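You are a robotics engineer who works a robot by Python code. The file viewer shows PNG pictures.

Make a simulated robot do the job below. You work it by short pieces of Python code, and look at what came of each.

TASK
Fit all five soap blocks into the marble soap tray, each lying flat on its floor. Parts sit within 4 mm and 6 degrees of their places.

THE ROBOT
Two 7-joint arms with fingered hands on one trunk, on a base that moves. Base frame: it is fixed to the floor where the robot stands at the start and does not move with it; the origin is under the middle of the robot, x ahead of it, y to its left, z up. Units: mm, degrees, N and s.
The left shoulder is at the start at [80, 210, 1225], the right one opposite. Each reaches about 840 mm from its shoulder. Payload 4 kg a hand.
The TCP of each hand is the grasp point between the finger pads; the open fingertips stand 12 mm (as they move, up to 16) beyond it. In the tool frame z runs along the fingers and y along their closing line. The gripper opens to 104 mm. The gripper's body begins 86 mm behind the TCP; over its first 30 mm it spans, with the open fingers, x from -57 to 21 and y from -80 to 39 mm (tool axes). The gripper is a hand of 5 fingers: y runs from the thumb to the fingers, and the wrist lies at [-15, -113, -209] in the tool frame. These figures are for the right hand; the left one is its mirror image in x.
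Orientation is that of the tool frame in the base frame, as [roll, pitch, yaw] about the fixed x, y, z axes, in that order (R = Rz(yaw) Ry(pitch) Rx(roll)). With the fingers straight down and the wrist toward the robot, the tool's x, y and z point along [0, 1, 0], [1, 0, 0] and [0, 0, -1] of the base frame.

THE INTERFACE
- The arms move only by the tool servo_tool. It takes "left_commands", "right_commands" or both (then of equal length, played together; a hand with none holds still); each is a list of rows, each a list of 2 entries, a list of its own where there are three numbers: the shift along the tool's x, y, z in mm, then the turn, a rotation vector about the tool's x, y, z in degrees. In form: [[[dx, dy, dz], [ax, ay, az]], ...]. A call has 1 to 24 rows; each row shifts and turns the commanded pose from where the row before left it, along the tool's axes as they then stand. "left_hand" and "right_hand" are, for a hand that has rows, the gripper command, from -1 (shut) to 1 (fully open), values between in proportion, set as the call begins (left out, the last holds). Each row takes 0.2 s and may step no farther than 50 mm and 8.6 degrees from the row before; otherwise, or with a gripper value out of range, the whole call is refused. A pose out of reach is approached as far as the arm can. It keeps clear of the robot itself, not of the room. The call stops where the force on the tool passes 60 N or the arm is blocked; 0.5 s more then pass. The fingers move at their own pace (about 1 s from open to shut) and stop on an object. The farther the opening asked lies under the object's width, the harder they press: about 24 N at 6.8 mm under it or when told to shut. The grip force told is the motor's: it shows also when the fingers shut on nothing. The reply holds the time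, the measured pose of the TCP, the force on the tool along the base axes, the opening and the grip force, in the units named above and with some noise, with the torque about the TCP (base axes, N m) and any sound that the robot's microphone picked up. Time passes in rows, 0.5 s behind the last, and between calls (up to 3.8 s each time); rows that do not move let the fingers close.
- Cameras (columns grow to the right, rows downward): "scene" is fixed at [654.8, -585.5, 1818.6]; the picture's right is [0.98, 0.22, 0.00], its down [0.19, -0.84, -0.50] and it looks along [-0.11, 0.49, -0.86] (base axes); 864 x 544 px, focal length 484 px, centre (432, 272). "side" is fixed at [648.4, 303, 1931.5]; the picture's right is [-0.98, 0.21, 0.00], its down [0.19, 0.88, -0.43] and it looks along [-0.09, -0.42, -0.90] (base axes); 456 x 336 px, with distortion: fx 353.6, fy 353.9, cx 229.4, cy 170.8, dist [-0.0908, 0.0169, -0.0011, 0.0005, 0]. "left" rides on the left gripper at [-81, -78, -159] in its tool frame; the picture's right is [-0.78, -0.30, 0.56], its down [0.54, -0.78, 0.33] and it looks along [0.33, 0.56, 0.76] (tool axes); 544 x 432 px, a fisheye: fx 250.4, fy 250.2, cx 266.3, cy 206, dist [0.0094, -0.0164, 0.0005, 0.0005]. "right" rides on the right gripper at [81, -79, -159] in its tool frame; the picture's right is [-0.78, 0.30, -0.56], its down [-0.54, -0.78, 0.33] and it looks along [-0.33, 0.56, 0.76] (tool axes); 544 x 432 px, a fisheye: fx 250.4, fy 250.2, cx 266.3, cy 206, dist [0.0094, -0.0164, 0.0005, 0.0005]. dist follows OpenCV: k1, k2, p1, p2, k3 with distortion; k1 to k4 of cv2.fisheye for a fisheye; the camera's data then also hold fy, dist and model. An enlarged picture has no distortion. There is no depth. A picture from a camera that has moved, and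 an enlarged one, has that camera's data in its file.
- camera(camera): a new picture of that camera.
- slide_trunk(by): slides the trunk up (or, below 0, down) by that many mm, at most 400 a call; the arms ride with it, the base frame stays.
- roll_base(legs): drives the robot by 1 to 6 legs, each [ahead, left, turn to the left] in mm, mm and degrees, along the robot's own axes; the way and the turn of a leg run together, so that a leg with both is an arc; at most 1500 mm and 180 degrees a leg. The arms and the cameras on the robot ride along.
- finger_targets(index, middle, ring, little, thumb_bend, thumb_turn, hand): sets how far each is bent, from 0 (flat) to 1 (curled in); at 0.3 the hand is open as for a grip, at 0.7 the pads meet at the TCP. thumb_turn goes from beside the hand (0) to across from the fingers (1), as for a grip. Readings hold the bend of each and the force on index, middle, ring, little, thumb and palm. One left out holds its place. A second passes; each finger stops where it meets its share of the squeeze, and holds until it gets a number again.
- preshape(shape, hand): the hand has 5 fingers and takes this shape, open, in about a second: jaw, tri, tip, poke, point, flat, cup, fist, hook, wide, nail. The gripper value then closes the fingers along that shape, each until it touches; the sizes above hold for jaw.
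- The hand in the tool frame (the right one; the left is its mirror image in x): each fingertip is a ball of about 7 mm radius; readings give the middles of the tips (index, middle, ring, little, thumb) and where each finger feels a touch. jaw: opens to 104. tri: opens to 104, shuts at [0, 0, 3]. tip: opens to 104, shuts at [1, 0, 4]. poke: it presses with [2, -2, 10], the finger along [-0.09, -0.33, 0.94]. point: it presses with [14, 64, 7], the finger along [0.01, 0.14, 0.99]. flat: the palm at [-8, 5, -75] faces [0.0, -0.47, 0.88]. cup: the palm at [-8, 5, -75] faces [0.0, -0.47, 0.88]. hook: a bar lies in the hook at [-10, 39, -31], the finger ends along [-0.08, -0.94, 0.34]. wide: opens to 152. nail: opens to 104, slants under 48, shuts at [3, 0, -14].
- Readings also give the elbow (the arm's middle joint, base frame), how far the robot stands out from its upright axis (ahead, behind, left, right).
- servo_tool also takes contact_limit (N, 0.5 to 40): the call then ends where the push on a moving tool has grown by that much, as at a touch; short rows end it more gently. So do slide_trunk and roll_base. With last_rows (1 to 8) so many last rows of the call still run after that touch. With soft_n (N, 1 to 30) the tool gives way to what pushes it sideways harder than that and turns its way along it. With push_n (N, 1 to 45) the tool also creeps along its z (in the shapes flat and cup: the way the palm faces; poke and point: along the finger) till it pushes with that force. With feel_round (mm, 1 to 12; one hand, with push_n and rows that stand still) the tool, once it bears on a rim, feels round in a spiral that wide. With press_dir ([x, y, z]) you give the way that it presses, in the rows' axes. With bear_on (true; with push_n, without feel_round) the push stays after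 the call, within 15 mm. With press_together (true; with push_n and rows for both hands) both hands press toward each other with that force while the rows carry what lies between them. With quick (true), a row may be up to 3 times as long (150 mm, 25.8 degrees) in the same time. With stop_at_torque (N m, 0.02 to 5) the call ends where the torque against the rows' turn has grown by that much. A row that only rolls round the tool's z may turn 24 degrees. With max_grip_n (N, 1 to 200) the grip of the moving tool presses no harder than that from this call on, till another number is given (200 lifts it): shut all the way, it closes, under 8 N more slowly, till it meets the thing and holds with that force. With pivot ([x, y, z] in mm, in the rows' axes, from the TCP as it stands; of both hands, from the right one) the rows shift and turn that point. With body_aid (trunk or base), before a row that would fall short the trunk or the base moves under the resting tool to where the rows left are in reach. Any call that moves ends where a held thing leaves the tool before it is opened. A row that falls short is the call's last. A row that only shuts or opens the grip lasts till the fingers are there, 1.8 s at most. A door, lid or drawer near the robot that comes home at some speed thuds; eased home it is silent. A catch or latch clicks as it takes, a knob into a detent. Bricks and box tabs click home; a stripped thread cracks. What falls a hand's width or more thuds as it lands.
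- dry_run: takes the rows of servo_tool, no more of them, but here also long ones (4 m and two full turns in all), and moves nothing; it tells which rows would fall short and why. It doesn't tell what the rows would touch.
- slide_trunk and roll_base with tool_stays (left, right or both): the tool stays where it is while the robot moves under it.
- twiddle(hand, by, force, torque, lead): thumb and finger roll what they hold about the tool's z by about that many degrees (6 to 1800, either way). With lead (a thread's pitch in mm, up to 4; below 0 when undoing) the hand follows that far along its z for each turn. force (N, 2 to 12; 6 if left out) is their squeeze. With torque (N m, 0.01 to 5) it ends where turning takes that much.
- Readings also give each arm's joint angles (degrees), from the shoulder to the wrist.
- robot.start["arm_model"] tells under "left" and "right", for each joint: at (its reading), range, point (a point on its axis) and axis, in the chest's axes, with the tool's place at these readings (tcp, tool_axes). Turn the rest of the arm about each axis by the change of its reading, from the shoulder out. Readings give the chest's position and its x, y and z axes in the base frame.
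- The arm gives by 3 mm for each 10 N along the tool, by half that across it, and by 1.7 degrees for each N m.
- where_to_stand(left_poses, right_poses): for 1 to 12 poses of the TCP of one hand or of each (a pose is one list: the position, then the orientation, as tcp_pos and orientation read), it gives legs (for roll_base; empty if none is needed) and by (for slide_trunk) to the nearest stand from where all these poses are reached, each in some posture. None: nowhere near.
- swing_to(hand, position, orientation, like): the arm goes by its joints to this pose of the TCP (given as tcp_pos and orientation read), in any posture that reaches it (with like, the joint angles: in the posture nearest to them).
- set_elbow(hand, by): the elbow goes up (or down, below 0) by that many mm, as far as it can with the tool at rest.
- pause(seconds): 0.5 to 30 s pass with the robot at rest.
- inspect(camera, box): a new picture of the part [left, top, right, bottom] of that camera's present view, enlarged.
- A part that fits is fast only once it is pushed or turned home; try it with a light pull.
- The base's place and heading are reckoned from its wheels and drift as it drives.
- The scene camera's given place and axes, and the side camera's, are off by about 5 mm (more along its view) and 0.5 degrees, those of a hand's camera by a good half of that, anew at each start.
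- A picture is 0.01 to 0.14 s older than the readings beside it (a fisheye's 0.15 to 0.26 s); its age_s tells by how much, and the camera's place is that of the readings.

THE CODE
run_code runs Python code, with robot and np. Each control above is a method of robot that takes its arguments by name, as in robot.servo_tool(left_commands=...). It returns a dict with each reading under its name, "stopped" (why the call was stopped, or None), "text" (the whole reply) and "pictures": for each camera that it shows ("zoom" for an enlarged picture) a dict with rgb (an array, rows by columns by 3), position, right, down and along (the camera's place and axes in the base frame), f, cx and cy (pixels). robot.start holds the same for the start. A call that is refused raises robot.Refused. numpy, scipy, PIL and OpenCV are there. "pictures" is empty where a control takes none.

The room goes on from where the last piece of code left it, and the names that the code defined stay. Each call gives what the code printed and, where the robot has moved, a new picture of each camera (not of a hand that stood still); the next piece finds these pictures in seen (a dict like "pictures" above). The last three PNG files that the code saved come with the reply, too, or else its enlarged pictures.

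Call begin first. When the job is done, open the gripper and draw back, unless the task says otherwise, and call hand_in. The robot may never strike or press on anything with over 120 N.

Request:
begin()

```text
The code runs in /workdir/runs/start0.
time_s: 0.0
left_tcp_pos: [400.9, 394.8, 1080.3]
left_orientation: [180.0, 0.0, 89.9]
left_force: [-0.5, 1.1, -0.7]
left_moment: [0.0, 0.01, -0.01]
left_gripper_width: 103.6
left_grip_force: 0.0
left_shape: jaw
left_bend: [0.3, 0.3, 0.3, 0.3, 0.3, 0.97]
left_finger forces: [0.1, 0.0, 0.0, 0.0, 0.1, 0.1]
left_fingertips: [[-5.7, 58.3, 2.8], [11.5, 59.5, 4.4], [28.6, 60.7, -0.2], [43.1, 57.7, -18.7], [-0.2, -59.4, 1.8]]
left_joint angles: [-12.9, 95.7, 78.5, 114.0, -62.6, -103.9, -94.9]
left_elbow: [366.1, 121.6, 1249.4]
right_tcp_pos: [454.3, -379.9, 1182.4]
right_orientation: [-179.9, -0.1, 90.0]
right_force: [-0.2, 0.3, 0.6]
right_moment: [0.01, -0.03, 0.01]
right_gripper_width: 103.4
right_grip_force: 0.1
right_shape: jaw
right_bend: [0.3, 0.3, 0.3, 0.3, 0.3, 0.97]
right_finger forces: [0.0, 0.0, 0.0, 0.1, 0.0, 0.0]
right_fingertips: [[6.0, 58.0, 2.9], [-10.8, 58.8, 4.0], [-28.4, 59.0, -0.4], [-43.4, 57.1, -19.3], [0.3, -58.9, 1.1]]
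right_joint angles: [60.0, 74.3, -28.6, 99.1, 60.7, -115.4, 10.6]
right_elbow: [213.1, -461.8, 1127.1]
trunk travel left (down, up): [-600.0, 240.0]
robot x, y, heading: [0.2, 0.3, -0.4]
stands out: [530.0, 270.0, 457.0, 530.0]
chest position: [2.7, -0.8, 1224.8]
chest axes: [[1.0, 0.0, -0.0025], [0.0, 1.0, 0.0007], [0.0025, -0.0007, 1.0]]
at 0 s; pictures: scene, right, left, side
```

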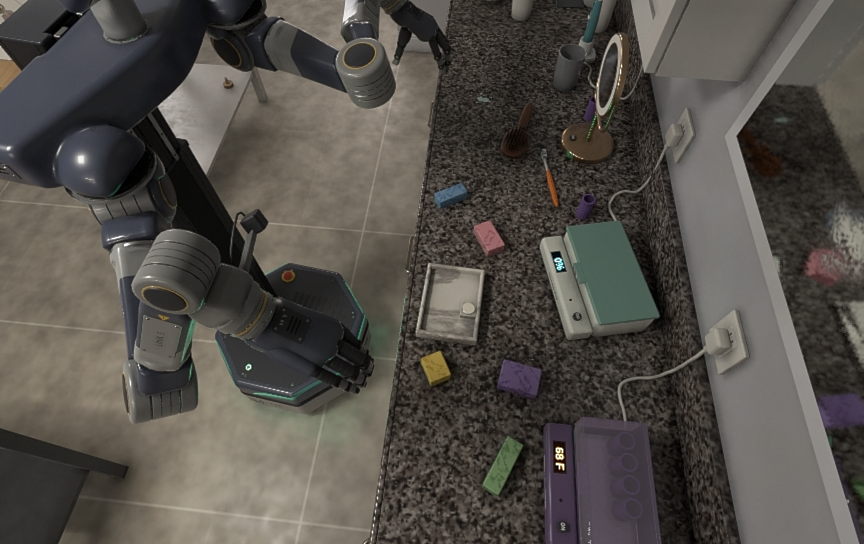

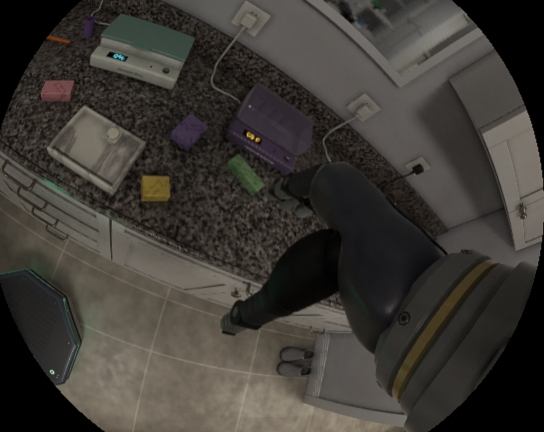

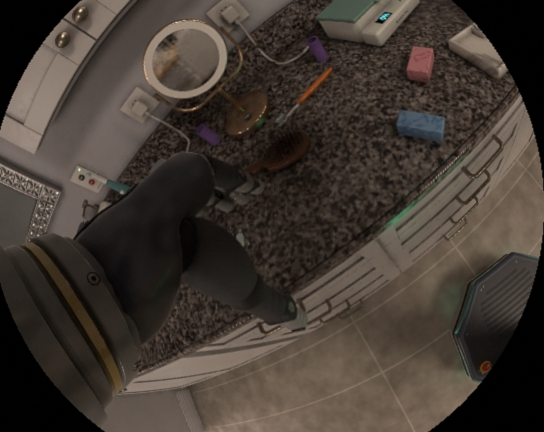

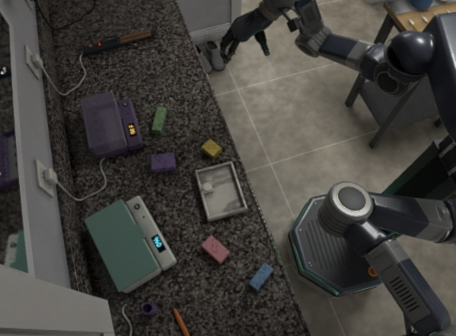

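```python
from PIL import Image
import pickle
print(robot.start.keys())
for k,v in robot.start['pictures'].items():
    print(k,{a:(b if a!='rgb' else b.shape) for a,b in v.items()})
def sv(p,n): Image.fromarray(p['rgb']).save(n)
Z={}
r=robot.inspect(camera='scene',box=[400,250,520,360]); Z['tray']=r['pictures']['zoom']; sv(Z['tray'],'a.png')
print({a:(b if a!='rgb' else b.shape) for a,b in Z['tray'].items()})
r=robot.inspect(camera='scene',box=[380,170,580,510]); Z['all']=r['pictures']['zoom']; sv(Z['all'],'b.png')
r=robot.inspect(camera='side',box=[180,150,260,230]); Z['trays']=r['pictures']['zoom']; sv(Z['trays'],'c.png')
print(robot.start['arm_model'])
```

```text
dict_keys(['stopped', 'text', 'time_s', 'left_tcp_pos', 'left_orientation', 'left_force', 'left_moment', 'left_gripper_width', 'left_grip_force', 'left_shape', 'left_bend', 'left_finger forces', 'left_fingertips', 'left_joint angles', 'left_elbow', 'right_tcp_pos', 'right_orientation', 'right_force', 'right_moment', 'right_gripper_width', 'right_grip_force', 'right_shape', 'right_bend', 'right_finger forces', 'right_fingertips', 'right_joint angles', 'right_elbow', 'trunk travel left (down, up)', 'robot x, y, heading', 'stands out', 'chest position', 'chest axes', 'pictures', 'arm_model'])
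scene {'position': array([ 654.8, -585.5, 1818.6]), 'right': array([0.9758, 0.2188, 0.    ]), 'down': array([ 0.1889, -0.8426, -0.5043]), 'along': array([-0.1103,  0.4921, -0.8635]), 'f': 483.5, 'cx': 432.0, 'cy': 272.0, 'age_s': 0.121, 'rgb': (544, 864, 3)}
right {'position': array([ 377.2, -297.7, 1340.5]), 'right': array([ 0.2961, -0.7774,  0.555 ]), 'down': array([-0.7773, -0.5337, -0.3329]), 'along': array([ 0.555 , -0.3328, -0.7624]), 'f': 250.4, 'cx': 266.3, 'cy': 206.0, 'fy': 250.2, 'dist': array([ 0.0094, -0.0164,  0.0005,  0.0005]), 'model': 'fisheye', 'age_s': 0.192, 'rgb': (432, 544, 3)}
left {'position': array([ 321.4,  313.6, 1239. ]), 'right': array([-0.2985, -0.7752, -0.5569]), 'down': array([-0.7763,  0.5366, -0.3307]), 'along': array([ 0.5551,  0.3336, -0.7619]), 'f': 250.4, 'cx': 266.3, 'cy': 206.0, 'fy': 250.2, 'dist': array([ 0.0094, -0.0164,  0.0005,  0.0005]), 'model': 'fisheye', 'age_s': 0.199, 'rgb': (432, 544, 3)}
side {'position': array([ 648.4,  303. , 1931.5]), 'right': array([-0.9779,  0.2093,  0.    ]), 'down': array([ 0.1893,  0.8848, -0.4257]), 'along': array([-0.0891, -0.4163, -0.9048]), 'f': 353.6, 'cx': 229.4, 'cy': 170.8, 'fy': 353.9, 'dist': array([-0.0908,  0.0169, -0.0011,  0.0005,  0.    ]), 'model': 'radial', 'age_s': 0.138, 'rgb': (336, 456, 3)}
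{'position': array([ 654.8, -585.5, 1818.6]), 'right': array([0.9758, 0.2188, 0.    ]), 'down': array([ 0.1889, -0.8426, -0.5043]), 'along': array([-0.1103,  0.4921, -0.8635]), 'f': 2391.2, 'cx': 293.5, 'cy': 108.8, 'age_s': 0.121, 'rgb': (544, 864, 3)}
{'left': {'at': [-12.91, 95.69, 78.47, 113.96, -62.62, -103.92, -94.94], 'range': [[-107.0, 107.0], [-66.0, 124.0], [-147.0, 147.0], [2.0, 147.0], [-164.0, 164.0], [-115.0, 115.0], [-172.0, 172.0]], 'point': [[76.7, 210.9, 70.1], [76.9, 210.9, 0.1], [164.2, 190.9, 9.3], [363.8, 125.0, 26.7], [324.1, 214.1, 36.7], [280.9, 411.4, 65.3], [323.3, 411.4, 9.6]], 'axis': [[-0.0025, 0.0007, 1.0], [-0.2235, -0.9747, 0.0001], [-0.9697, 0.2223, -0.1018], [-0.1418, -0.1724, 0.9748], [0.2118, -0.9672, -0.1402], [0.7934, 0.0864, 0.6026], [-0.6049, 0.0007, 0.7963]], 'slides': [False, False, False, False, False, False, False], 'tcp': [395.2, 396.2, -143.5], 'tool_axes': [[0.0002, 1.0, -0.0007], [1.0, -0.0002, 0.0039], [0.0039, -0.0007, -1.0]]}, 'right': {'at': [60.0, 74.33, -28.64, 99.14, 60.65, -115.37, 10.64], 'range': [[-107.0, 107.0], [-66.0, 124.0], [-147.0, 147.0], [2.0, 147.0], [-164.0, 164.0], [-115.0, 115.0], [-172.0, 172.0]], 'point': [[76.7, -209.1, 70.4], [76.9, -209.1, 0.4], [120.3, -284.2, -23.7], [210.9, -460.0, -96.9], [242.7, -427.7, -10.0], [334.1, -393.6, 169.1], [376.4, -393.6, 113.4]], 'axis': [[0.0025, -0.0007, -1.0], [-0.866, -0.5, -0.0019], [0.4822, -0.834, -0.2682], [-0.6965, -0.5506, 0.4601], [0.4481, 0.1671, 0.8783], [0.1471, -0.9828, 0.1119], [0.6048, -0.0001, -0.7964]], 'slides': [False, False, False, False, False, False, False], 'tcp': [448.4, -378.6, -39.7], 'tool_axes': [[-0.0001, 1.0, -0.0002], [1.0, 0.0001, 0.0037], [0.0037, -0.0002, -1.0]]}}
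at 0 s; pictures: a.png, b.png, c.png
```

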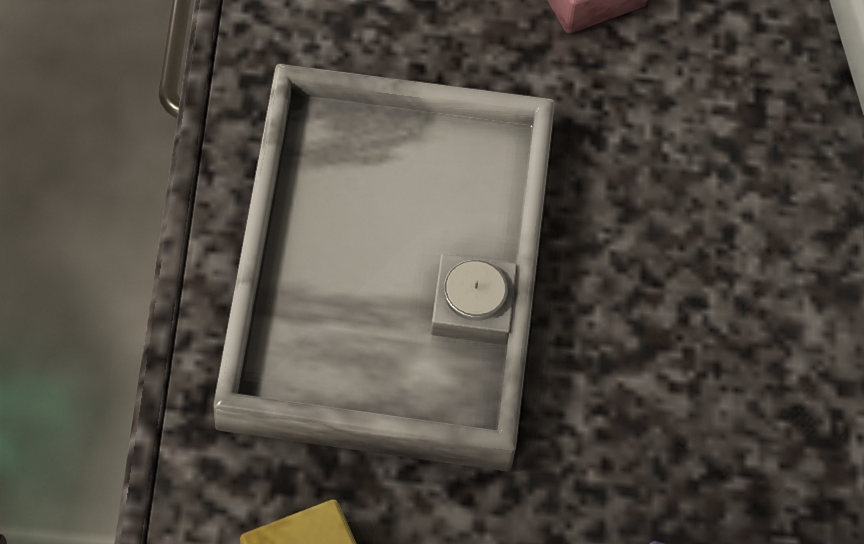

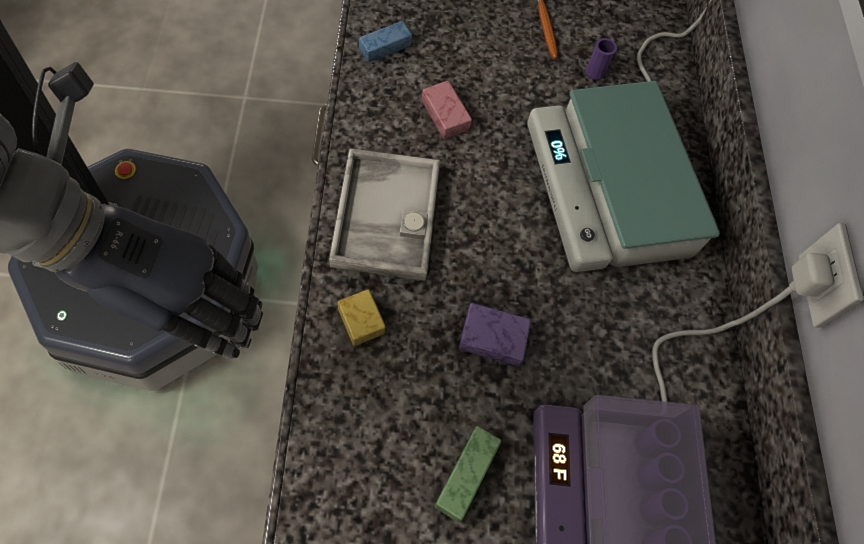

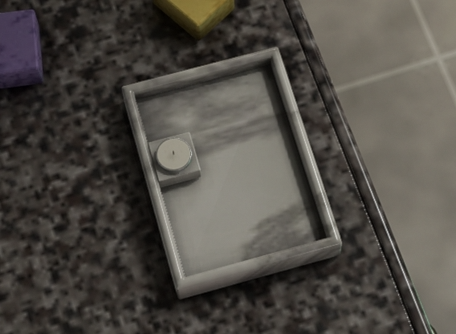

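```python
boxes={'blue':(451,195),'pink':(489,238),'yellow':(435,368),'purple':(520,378),'green':(503,466)}
boxs={'blue':(261,277),'pink':(215,249),'yellow':(211,148),'purple':(163,162),'green':(160,121)}
ims=[];ims2=[]
for k,(u,v) in boxes.items():
    p=robot.inspect(camera='scene',box=[u-60,v-38,u+60,v+38])['pictures']['zoom']; Z[k]=p
    u,v=boxs[k]
    p=robot.inspect(camera='side',box=[u-38,v-28,u+38,v+28])['pictures']['zoom']; Z[k+'s']=p
    print(k,Z[k]['f'],Z[k]['cx'],Z[k]['cy'],p['f'],p['cx'],p['cy'])
def mont(L,nc):
    h,w=L[0].shape[:2]; nr=(len(L)+nc-1)//nc
    M=np.zeros((nr*h,nc*w,3),np.uint8)
    for i,a in enumerate(L): M[i//nc*h:(i//nc+1)*h,i%nc*w:(i%nc+1)*w]=a
    return M
Image.fromarray(mont([Z[k]['rgb'][22:522,182:682] for k in boxes],3)).save('a.png')
Image.fromarray(mont([Z[k+'s']['rgb'] for k in boxes],3)).save('b.png')
```

```text
blue 3461.0 296.0 823.2 2036.4 42.9 -452.4
pink 3461.0 24.0 515.4 2067.5 313.4 -293.8
yellow 3461.0 410.5 -415.2 2102.7 338.0 302.8
purple 3461.0 -197.9 -486.7 2089.7 623.1 219.2
green 3461.0 -76.2 -1116.6 2077.0 639.6 461.8
at 0 s; pictures: a.png, b.png
```

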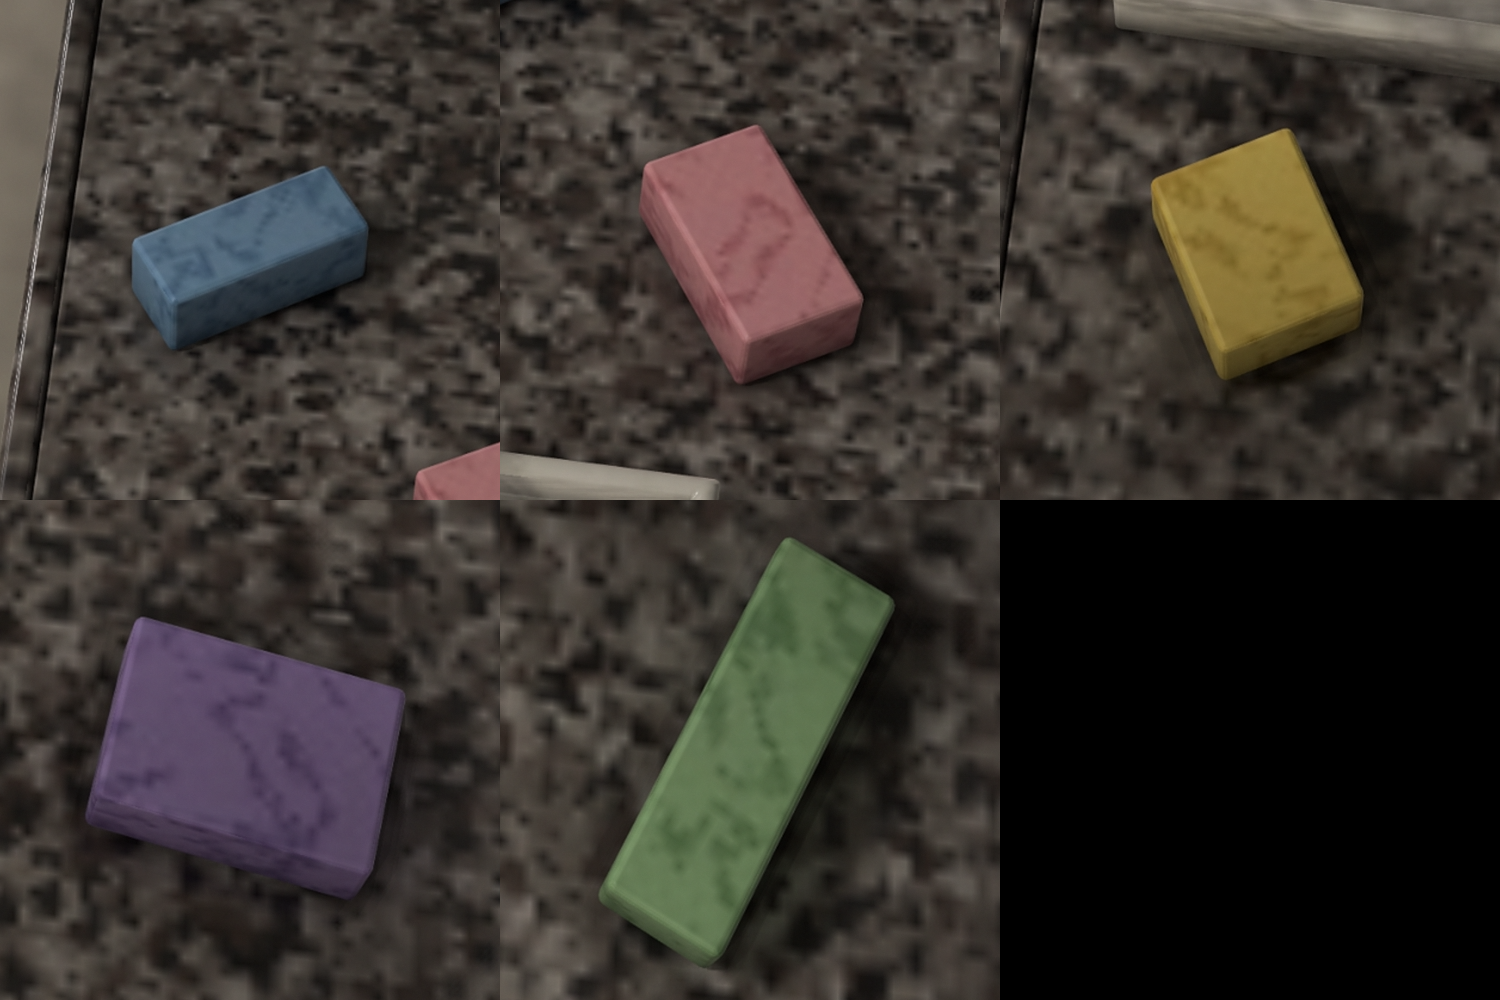

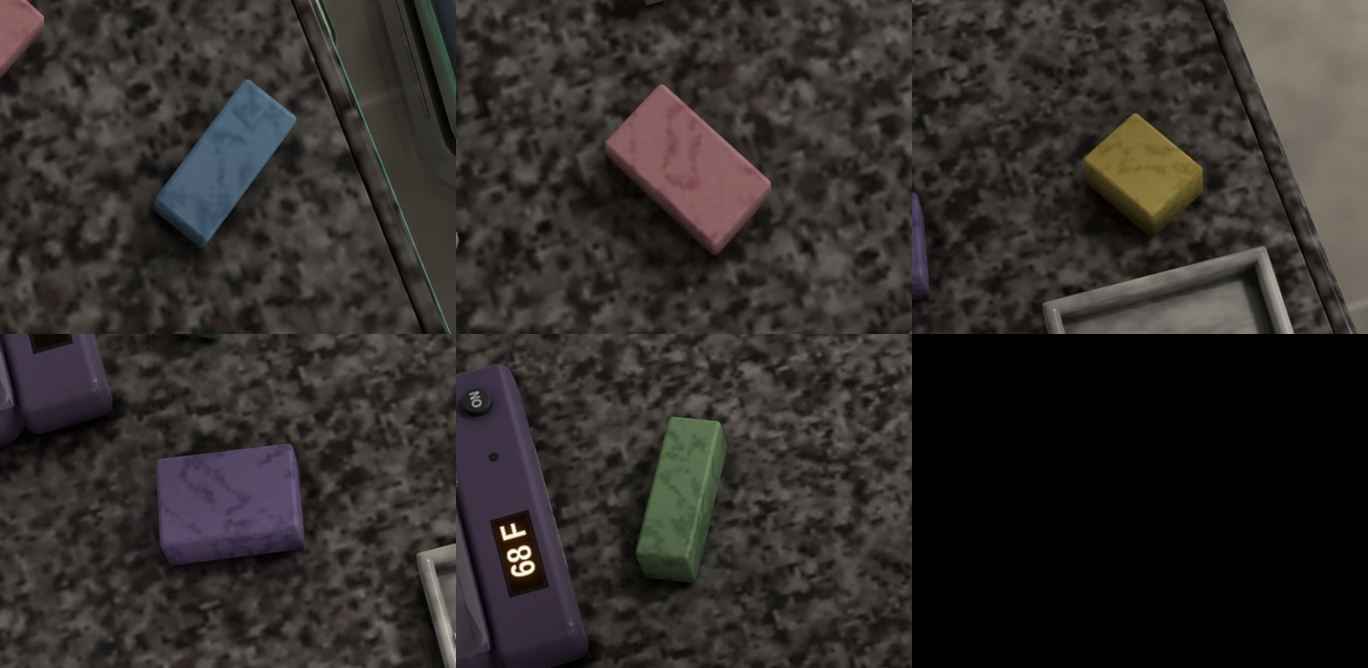

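```python
import cv2
def ray(p,u,v):
    if p.get('model')=='fisheye':
        K=np.array([[p['f'],0,p['cx']],[0,p['fy'],p['cy']],[0,0,1]])
        x,y=cv2.fisheye.undistortPoints(np.array([[[u,v]]],float),K,np.array(p['dist']))[0,0]
    elif p.get('model')=='radial':
        K=np.array([[p['f'],0,p['cx']],[0,p['fy'],p['cy']],[0,0,1]])
        x,y=cv2.undistortPoints(np.array([[[u,v]]],float),K,np.array(p['dist']))[0,0]
    else:
        x=(u-p['cx'])/p['f']; y=(v-p['cy'])/p.get('fy',p['f'])
    d=x*p['right']+y*p['down']+p['along']
    return np.array(p['position'],float),d/np.linalg.norm(d)
def proj(p,X):
    X=np.atleast_2d(X)-p['position']
    c=np.stack([X@p['right'],X@p['down'],X@p['along']],1)
    if p.get('model')=='fisheye':
        r=np.hypot(c[:,0],c[:,1]); th=np.arctan2(r,c[:,2]); k=p['dist']
        td=th*(1+k[0]*th**2+k[1]*th**4+k[2]*th**6+k[3]*th**8)
        return np.stack([p['cx']+p['f']*td*c[:,0]/r,p['cy']+p['fy']*td*c[:,1]/r],1)
    if p.get('model')=='radial':
        K=np.array([[p['f'],0,p['cx']],[0,p['fy'],p['cy']],[0,0,1]])
        return cv2.projectPoints(c,np.zeros(3),np.zeros(3),K,np.array(p['dist']))[0][:,0]
    return np.stack([p['cx']+p['f']*c[:,0]/c[:,2],p['cy']+p.get('fy',p['f'])*c[:,1]/c[:,2]],1)
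def tri(*rs):
    A=np.zeros((3,3));b=np.zeros(3)
    for o,d in rs:
        M=np.eye(3)-np.outer(d,d);A+=M;b+=M@o
    X=np.linalg.solve(A,b)
    return X,[round(float(np.linalg.norm(np.cross(X-o,d))),1) for o,d in rs]
def onz(p,u,v,z):
    o,d=ray(p,u,v); return o+d*(z-o[2])/d[2]
np.set_printoptions(precision=1,suppress=True)
C={'blue':[(133,240),(327,166),(369,226),(174,301)],
'pink':[(144,163),(259,124),(364,297),(245,342)],
'yellow':[(151,180),(290,127),(364,293),(221,349)],
'purple':[(138,115),(407,191),(372,371),(92,293)],
'green':[(286,36),(396,100),(217,456),(100,389)]}
Cs={'blue':[(204,240),(155,202),(247,79),(297,116)],
'pink':[(315,183),(259,244),(149,144),(205,84)],
'yellow':[(290,167),(241,207),(172,157),(224,113)],
'purple':[(299,195),(163,209),(157,126),(293,110)],
'green':[(235,222),(181,219),(215,83),(266,87)]}
Cs['blue']=[(297,116),(204,240),(155,202),(247,79)]
Cs['blue']=[(297,116),(204,240),(155,202),(247,79)]
for k in C:
    P=[]
    for a,b in zip(C[k],Cs[k]):
        X,e=tri(ray(Z[k],a[0]+182,a[1]+22),ray(Z[k+'s'],*b)); P.append(X); print(k,X,e)
    P=np.array(P); print(np.linalg.norm(P-np.roll(P,-1,0),axis=1))
for a,b in zip([(277,64),(554,99),(514,437),(215,401)],[(341,243),(177,283),(122,86),(277,47)]):
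    print(tri(ray(Z['tray'],*a),ray(Z['trays'],*b)))
print(tri(ray(Z['tray'],477,288),ray(Z['trays'],173,154)))
```

```text
blue [491.5 158.3 896. ] [3.2, 3.2]
blue [550.3 205.4 895.3] [2.7, 2.7]
blue [569.4 183.1 894.3] [2.7, 2.7]
blue [511.  135.5 896. ] [2.9, 2.9]
[75.4 29.3 75.3 29.9]
pink [603.3  84.1 895.9] [2.6, 2.6]
pink [637.1 107.6 896.2] [3.1, 3.1]
pink [681.   47.4 896.2] [2.7, 2.7]
pink [647.2  22.9 895.2] [2.2, 2.2]
[41.2 74.5 41.8 75.3]
yellow [ 557.5 -260.2  898.1] [2.2, 2.2]
yellow [ 591.  -238.3  903.3] [3.7, 3.7]
yellow [ 621.6 -279.5  899.6] [2.7, 2.7]
yellow [ 587.1 -302.7  897.3] [2.2, 2.2]
[40.3 51.5 41.6 51.8]
purple [ 720.  -225.1  896.3] [2.2, 2.2]
purple [ 794.7 -231.5  898.2] [2.8, 2.8]
purple [ 791.4 -283.4  898. ] [2.3, 2.3]
purple [ 715.4 -278.2  896.6] [1.9, 1.9]
[74.9 52.1 76.2 53.3]
green [ 747.2 -371.8  899.3] [2.9, 2.9]
green [ 777.3 -381.1  898.3] [2.4, 2.4]
green [ 745.8 -472.9  897.3] [2.0, 2.0]
green [ 716.  -464.2  896.4] [1.7, 1.7]
[31.5 97.1 31.1 97.6]
(array([521.9, -37.1, 894. ]), [2.3, 2.3])
(array([647. , -30.9, 898.7]), [2.7, 2.7])
(array([ 658.6, -195.2,  900.7]), [1.8, 1.8])
(array([ 533.9, -204.8,  896.8]), [2.1, 2.1])
(array([ 630.8, -131.1,  899.9]), [2.3, 2.3])
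at 0 s; pictures: none, as the robot has not moved
```

```python
from scipy.spatial.transform import Rotation as Ro
from scipy.optimize import least_squares
S=dict(robot.start)
def upd(r):
    for k,v in r.items():
        if k not in('pictures',): S[k]=v
    return r
def pose(h='right',r=None):
    r=r or S
    return np.array(r[h+'_tcp_pos'],float),Ro.from_euler('xyz',r[h+'_orientation'],degrees=True).as_matrix()
def Rdown(a,tilt=0,tilty=0):
    # tool y at heading a (deg); tilt about tool x, tilty about tool y
    R=Ro.from_euler('xyz',[180,0,90+a],degrees=True)*Ro.from_euler('xy',[tilt,tilty],degrees=True)
    return R.as_matrix()
def rows_to(p0,R0,p1,R1,step=35,astep=7,nmin=1):
    rv=Ro.from_matrix(R0.T@R1).as_rotvec(degrees=True)
    n=int(max(nmin,np.ceil(np.linalg.norm(p1-p0)/step),np.ceil(np.linalg.norm(rv)/astep)))
    rows=[];R=R0.copy();dR=Ro.from_rotvec(rv/n,degrees=True).as_matrix()
    for i in range(n):
        rows.append([(R.T@(p1-p0)/n).tolist(),(rv/n).tolist()]);R=R@dR
    return rows
def st(h='right'):
    p,R=pose(h)
    print(h,'t',S['time_s'],'p',p,'o',S[h+'_orientation'],'F',S[h+'_force'],'w',S[h+'_gripper_width'],'g',S[h+'_grip_force'],'stop',S['stopped'])
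def move(p1,R1=None,h='right',step=35,astep=7,hold=0,v=True,**kw):
    p0,R0=pose(h); p1=np.array(p1,float)
    if R1 is None:R1=R0
    rows=rows_to(p0,R0,p1,R1,step,astep)+[[[0,0,0],[0,0,0]]]*hold
    for i in range(0,len(rows),24):
        r=upd(robot.servo_tool(**{h+'_commands':rows[i:i+24]},**kw))
        if r['stopped']:break
    if v: st(h)
    return r
def dry(p1,R1,h='right'):
    p0,R0=pose(h)
    return robot.dry_run(**{h+'_commands':rows_to(p0,R0,np.array(p1,float),R1,60,15)})['text']
print(Rdown(0))
for p,a in [([530,170,900],38),([530,170,900],-51),([642,65,900],36),([590,-115,900],94),([590,-115,900],4),([755,-255,900],85),([746,-422,900],-18),([590,-270,900],35)]:
    print(p,a,dry(p,Rdown(a)))
r=move([560,-200,1060],Rdown(0))
print(r['text'])
```

```text
[[ 0.  1.  0.]
 [ 1. -0. -0.]
 [ 0.  0. -1.]]
[530, 170, 900] 38 every row is in reach
right fingertips at the last pose, as now bent (base frame): [[571.0, 211.0, 897.0], [583.0, 198.0, 896.0], [593.0, 184.0, 901.0], [601.0, 171.0, 920.0], [483.0, 134.0, 898.0]]
[530, 170, 900] -51 right hand would fall short: row 8, 9, 10, 11 (row 8: the arm would meet the other arm; short by 24.0 mm and 2.0 degrees; another posture of the arm reaches the last pose; with body_aid the robot looks for a place from which the rows are in reach)
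right fingertips at the last pose, as now bent (base frame): [[571.0, 129.0, 898.0], [558.0, 117.0, 897.0], [545.0, 107.0, 901.0], [532.0, 99.0, 920.0], [492.0, 216.0, 899.0]]
[642, 65, 900] 36 every row is in reach
right fingertips at the last pose, as now bent (base frame): [[685.0, 104.0, 898.0], [695.0, 91.0, 897.0], [705.0, 77.0, 901.0], [713.0, 64.0, 920.0], [593.0, 30.0, 899.0]]
[590, -115, 900] 94 every row is in reach
right fingertips at the last pose, as now bent (base frame): [[579.0, -57.0, 898.0], [596.0, -55.0, 897.0], [613.0, -54.0, 901.0], [628.0, -55.0, 920.0], [593.0, -174.0, 899.0]]
[590, -115, 900] 4 every row is in reach
right fingertips at the last pose, as now bent (base frame): [[647.0, -105.0, 898.0], [649.0, -122.0, 897.0], [650.0, -139.0, 901.0], [649.0, -154.0, 920.0], [530.0, -119.0, 898.0]]
[755, -255, 900] 85 right hand would fall short: row 7, 8 (row 7: joint 4 at its end (1 is at the shoulder); short by 46.0 mm and 9.0 degrees; no clear posture reaches the last pose from here; it does with the base 200.0 mm ahead and 0.0 to the left; with body_aid the robot looks for a place from which the rows are in reach)
right fingertips at the last pose, as now bent (base frame): [[753.0, -196.0, 898.0], [770.0, -197.0, 897.0], [787.0, -198.0, 901.0], [802.0, -202.0, 920.0], [749.0, -313.0, 899.0]]
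[746, -422, 900] -18 every row is in reach
right fingertips at the last pose, as now bent (base frame): [[802.0, -434.0, 898.0], [798.0, -450.0, 897.0], [793.0, -467.0, 901.0], [786.0, -480.0, 920.0], [689.0, -404.0, 899.0]]
[590, -270, 900] 35 every row is in reach
right fingertips at the last pose, as now bent (base frame): [[633.0, -232.0, 898.0], [644.0, -245.0, 897.0], [654.0, -259.0, 901.0], [660.0, -272.0, 920.0], [541.0, -304.0, 899.0]]
right t 2.5 p [ 558.7 -197.4 1062.3] o [-179.8, -0.1, 90.0] F [0.4, -0.4, 0.5] w 103.7 g 0.0 stop None
time_s: 2.5
left_tcp_pos: [400.8, 395.7, 1079.7]
left_orientation: [180.0, 0.0, 89.9]
left_force: [0.4, 0.6, 0.0]
left_moment: [0.0, 0.0, 0.05]
left_gripper_width: 103.6
left_grip_force: 0.0
left_shape: jaw
left_bend: [0.3, 0.3, 0.3, 0.3, 0.3, 0.97]
left_finger forces: [0.0, 0.0, 0.0, 0.0, 0.1, 0.0]
left_fingertips: [[-5.7, 58.3, 2.8], [11.5, 59.5, 4.4], [28.6, 60.7, -0.2], [43.1, 57.7, -18.7], [-0.2, -59.4, 1.8]]
left_joint angles: [-12.9, 95.7, 78.4, 114.0, -62.7, -104.0, -94.9]
left_elbow: [366.1, 124.3, 1247.0]
right_tcp_pos: [558.7, -197.4, 1062.3]
right_orientation: [-179.8, -0.1, 90.0]
right_force: [0.4, -0.4, 0.5]
right_moment: [-0.01, 0.02, -0.03]
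right_gripper_width: 103.7
right_grip_force: 0.0
right_shape: jaw
right_bend: [0.3, 0.3, 0.3, 0.3, 0.3, 0.97]
right_finger forces: [0.0, 0.0, 0.0, 0.0, 0.0, 0.1]
right_fingertips: [[6.0, 58.0, 2.9], [-10.8, 58.8, 4.0], [-28.4, 59.0, -0.4], [-43.4, 57.1, -19.3], [0.3, -58.9, 1.1]]
right_joint angles: [41.9, 71.6, -61.3, 97.2, 47.3, -91.6, 38.8]
right_elbow: [277.1, -409.5, 1121.1]
right joints allow a turn about the tool's z of: [140.0, -130.0]
trunk travel left (down, up): [-600.0, 240.0]
robot x, y, heading: [0.2, 0.3, -0.4]
stands out: [637.0, 270.0, 458.0, 489.0]
chest position: [3.5, 0.4, 1224.6]
chest axes: [[1.0, 0.0, -0.003], [0.0, 1.0, 0.0002], [0.003, -0.0002, 1.0]]
at 2 s; pictures: scene, right, side
```

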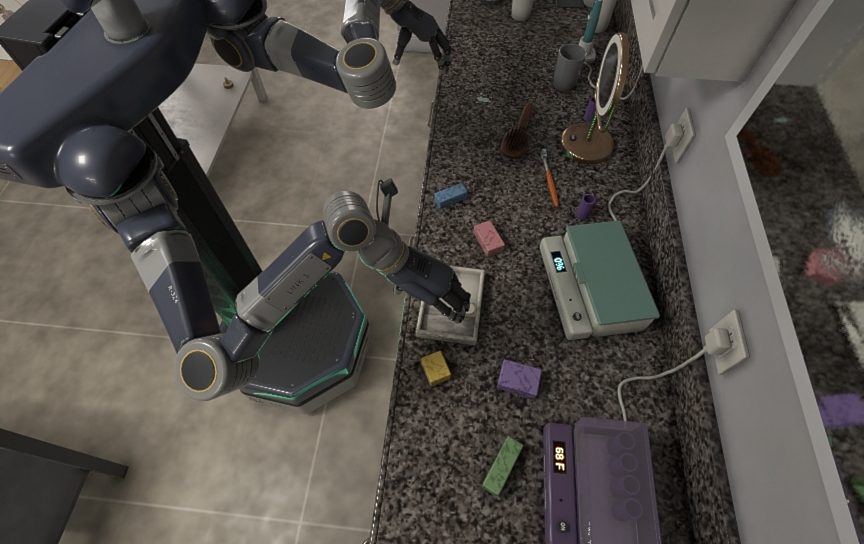

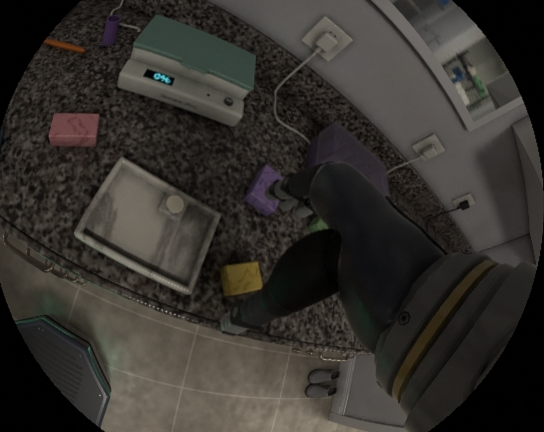

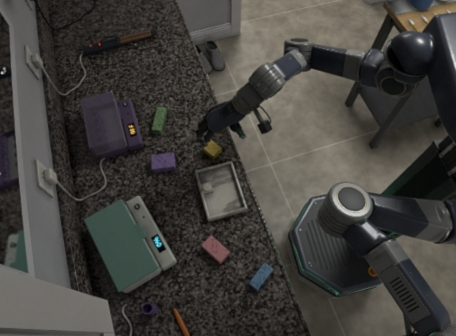

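```python
def look(cam,X,half,base=None):
    p=base or robot.camera(camera=cam)['pictures'][cam]
    X=np.array(X,float)
    c=proj(p,X)[0]; d=np.linalg.norm(X-p['position']); s=half/d*p['f']
    H,W=p['rgb'].shape[:2]; sx=s*W/H
    box=[max(0,c[0]-sx),max(0,c[1]-s),min(W,c[0]+sx),min(H,c[1]+s)]
    r=robot.inspect(camera=cam,box=[int(round(b)) for b in box])
    z=dict(r['pictures']['zoom']); z['cam']=cam
    z['basepos']=np.array(p['position']); z['baseR']=np.stack([p['right'],p['down'],p['along']],1)
    if cam in('right','left'): z['tool']=pose(cam)
    return z
r=upd(robot.pause(seconds=1)); st()
V=[]
TC=[590,-117,885]
V.append(look('right',TC,110))
print({a:(b if a!='rgb' else b.shape) for a,b in V[-1].items()})
for p,a in [([590,-200,990],0),([640,-130,990],45),([650,-120,1000],90)]:
    move(p,Rdown(a),hold=4); upd(robot.pause(seconds=0.5)); st()
    V.append(look('right',TC,110))
Image.fromarray(mont([v['rgb'] for v in V],2)).save('a.png')
```

```text
right t 3.5 p [ 558.4 -197.4 1062.7] o [-179.9, -0.1, 90.0] F [0.0, -0.1, 0.3] w 103.7 g 0.1 stop None
{'position': array([ 483.2, -114. , 1222. ]), 'right': array([ 0.3, -0.8,  0.6]), 'down': array([-0.8, -0.5, -0.3]), 'along': array([ 0.6, -0.3, -0.8]), 'f': 467.9, 'cx': 570.6, 'cy': 207.5, 'age_s': 0.191, 'rgb': (544, 544, 3), 'cam': 'right', 'basepos': array([ 483.2, -114. , 1222. ]), 'baseR': array([[ 0.3, -0.8,  0.6],
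       [-0.8, -0.5, -0.3],
       [ 0.6, -0.3, -0.8]]), 'tool': (array([ 558.4, -197.4, 1062.7]), array([[ 0.,  1., -0.],
       [ 1.,  0.,  0.],
       [ 0., -0., -1.]]))}
right t 4.9 p [ 589.9 -201.5  989.6] o [179.9, 0.3, 90.0] F [-0.1, 0.4, -0.2] w 103.7 g 0.1 stop None
right t 5.4 p [ 589.7 -201.5  989.6] o [179.9, 0.3, 90.0] F [-0.1, -1.6, -0.4] w 103.7 g 0.2 stop None
right t 8.5 p [ 640.8 -129.3  988.5] o [179.6, -0.1, 135.0] F [-0.4, -0.6, 0.0] w 103.7 g 0.0 stop None
right t 9.0 p [ 641.1 -129.5  988.8] o [179.6, -0.2, 135.0] F [-0.5, -0.5, 0.6] w 103.7 g 0.0 stop None
right t 11.2 p [ 652.2 -121.5  999.9] o [-180.0, 0.0, 180.0] F [0.3, -0.7, -0.1] w 103.7 g 0.1 stop None
right t 11.7 p [ 652.2 -121.6  999.8] o [-180.0, 0.0, 180.0] F [0.6, -0.2, 0.4] w 103.7 g 0.1 stop None
at 12 s; pictures: scene, right, side, a.png
```

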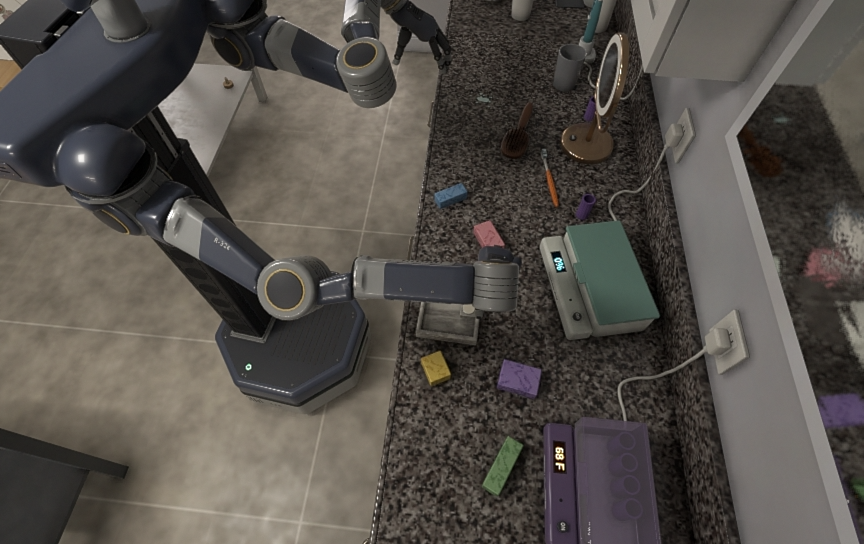

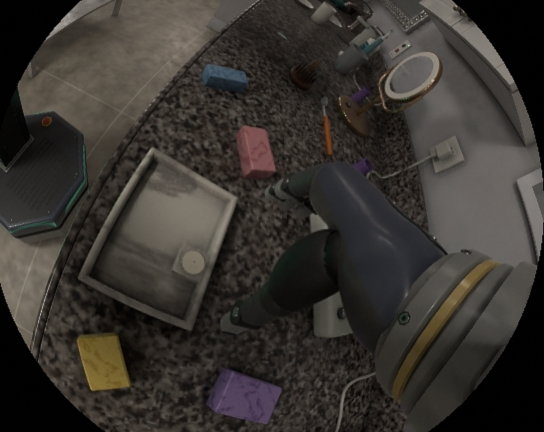

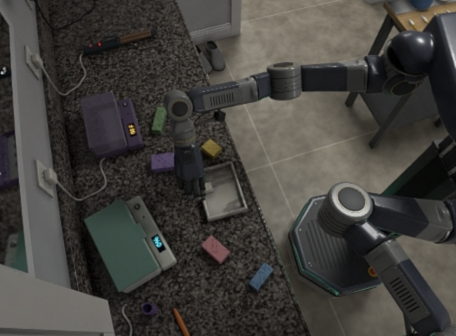

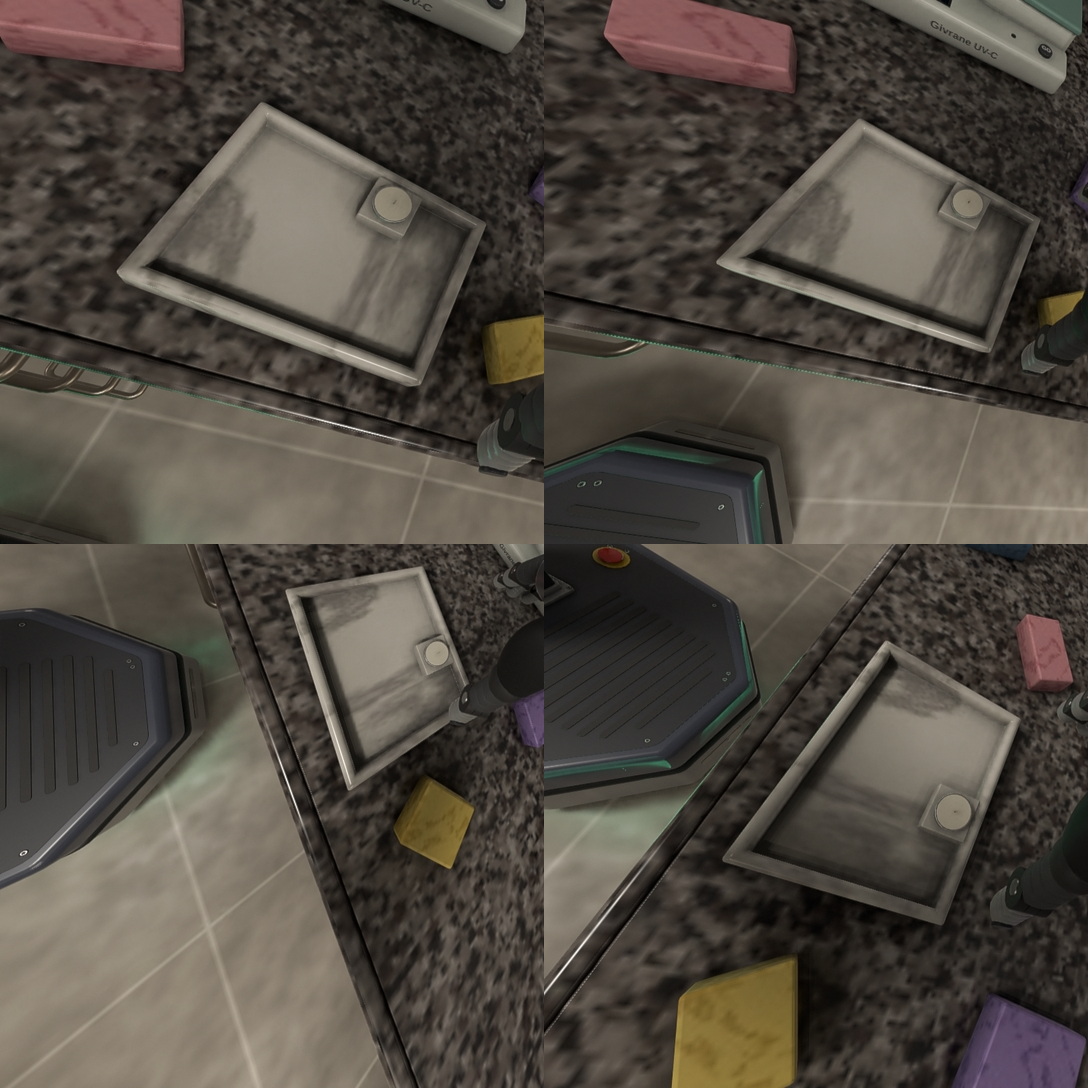

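```python
V.append(look('right',[650,-180,870],90))
for p,a,X in [([640,-170,1000],45,[660,-150,870]),([600,-120,1000],0,[660,-60,870]),([620,-200,1000],-35,[660,-130,870]),([600,-300,1000],-20,[660,-200,870]),([560,-380,1020],0,[660,-260,870])]:
    move(p,Rdown(a),hold=4); 
    V.append(look('right',X,90))
move([480,-420,1100],Rdown(0),hold=3)
F=[look('scene',[640,-120,870],130),look('scene',[660,-330,870],130),look('scene',[620,80,870],130),look('side',[640,-120,870],130),look('side',[660,-330,870],130),look('side',[620,80,870],130)]
def rect(p,z,x0=480,x1=840,y0=-500,y1=260,res=0.5):
    xs=np.arange(x0,x1,res);ys=np.arange(y1,y0,-res)
    X,Y=np.meshgrid(xs,ys);P=np.stack([X.ravel(),Y.ravel(),np.full(X.size,z)],1)
    uv=proj(p,P).astype(np.float32); uv[((P-p['position'])@p['along'])<=1]=-100
    return cv2.remap(p['rgb'],uv[:,0].reshape(X.shape),uv[:,1].reshape(X.shape),cv2.INTER_LINEAR)
Image.fromarray(mont([rect(v,868,y0=-400,y1=150,res=1) for v in V+[F[0],F[3]]],4)).save('a.png')
```

```text
right t 14.0 p [ 637.4 -168.5 1000.4] o [-179.8, -0.1, 135.1] F [0.2, 0.1, -0.5] w 103.7 g 0.1 stop None
right t 16.3 p [ 601.1 -121.6  999.5] o [179.9, 0.5, 90.1] F [-0.1, -0.2, 0.3] w 103.7 g 0.0 stop None
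right t 18.4 p [ 617.8 -199.4 1000.7] o [-179.6, -0.1, 55.2] F [-0.4, -0.3, 0.4] w 103.7 g 0.0 stop None
right t 20.6 p [ 601.1 -299.   997.9] o [180.0, 0.0, 69.6] F [-0.1, 1.3, -0.2] w 103.7 g 0.0 stop None
right t 22.1 p [ 560.5 -381.7 1020.1] o [179.7, 0.0, 90.1] F [0.4, -0.2, -0.2] w 103.7 g 0.0 stop None
right t 23.6 p [ 480.8 -420.2 1098.8] o [-179.9, 0.1, 90.0] F [-0.8, -0.2, 0.5] w 103.7 g 0.1 stop None
at 24 s; pictures: scene, right, side, a.png
```

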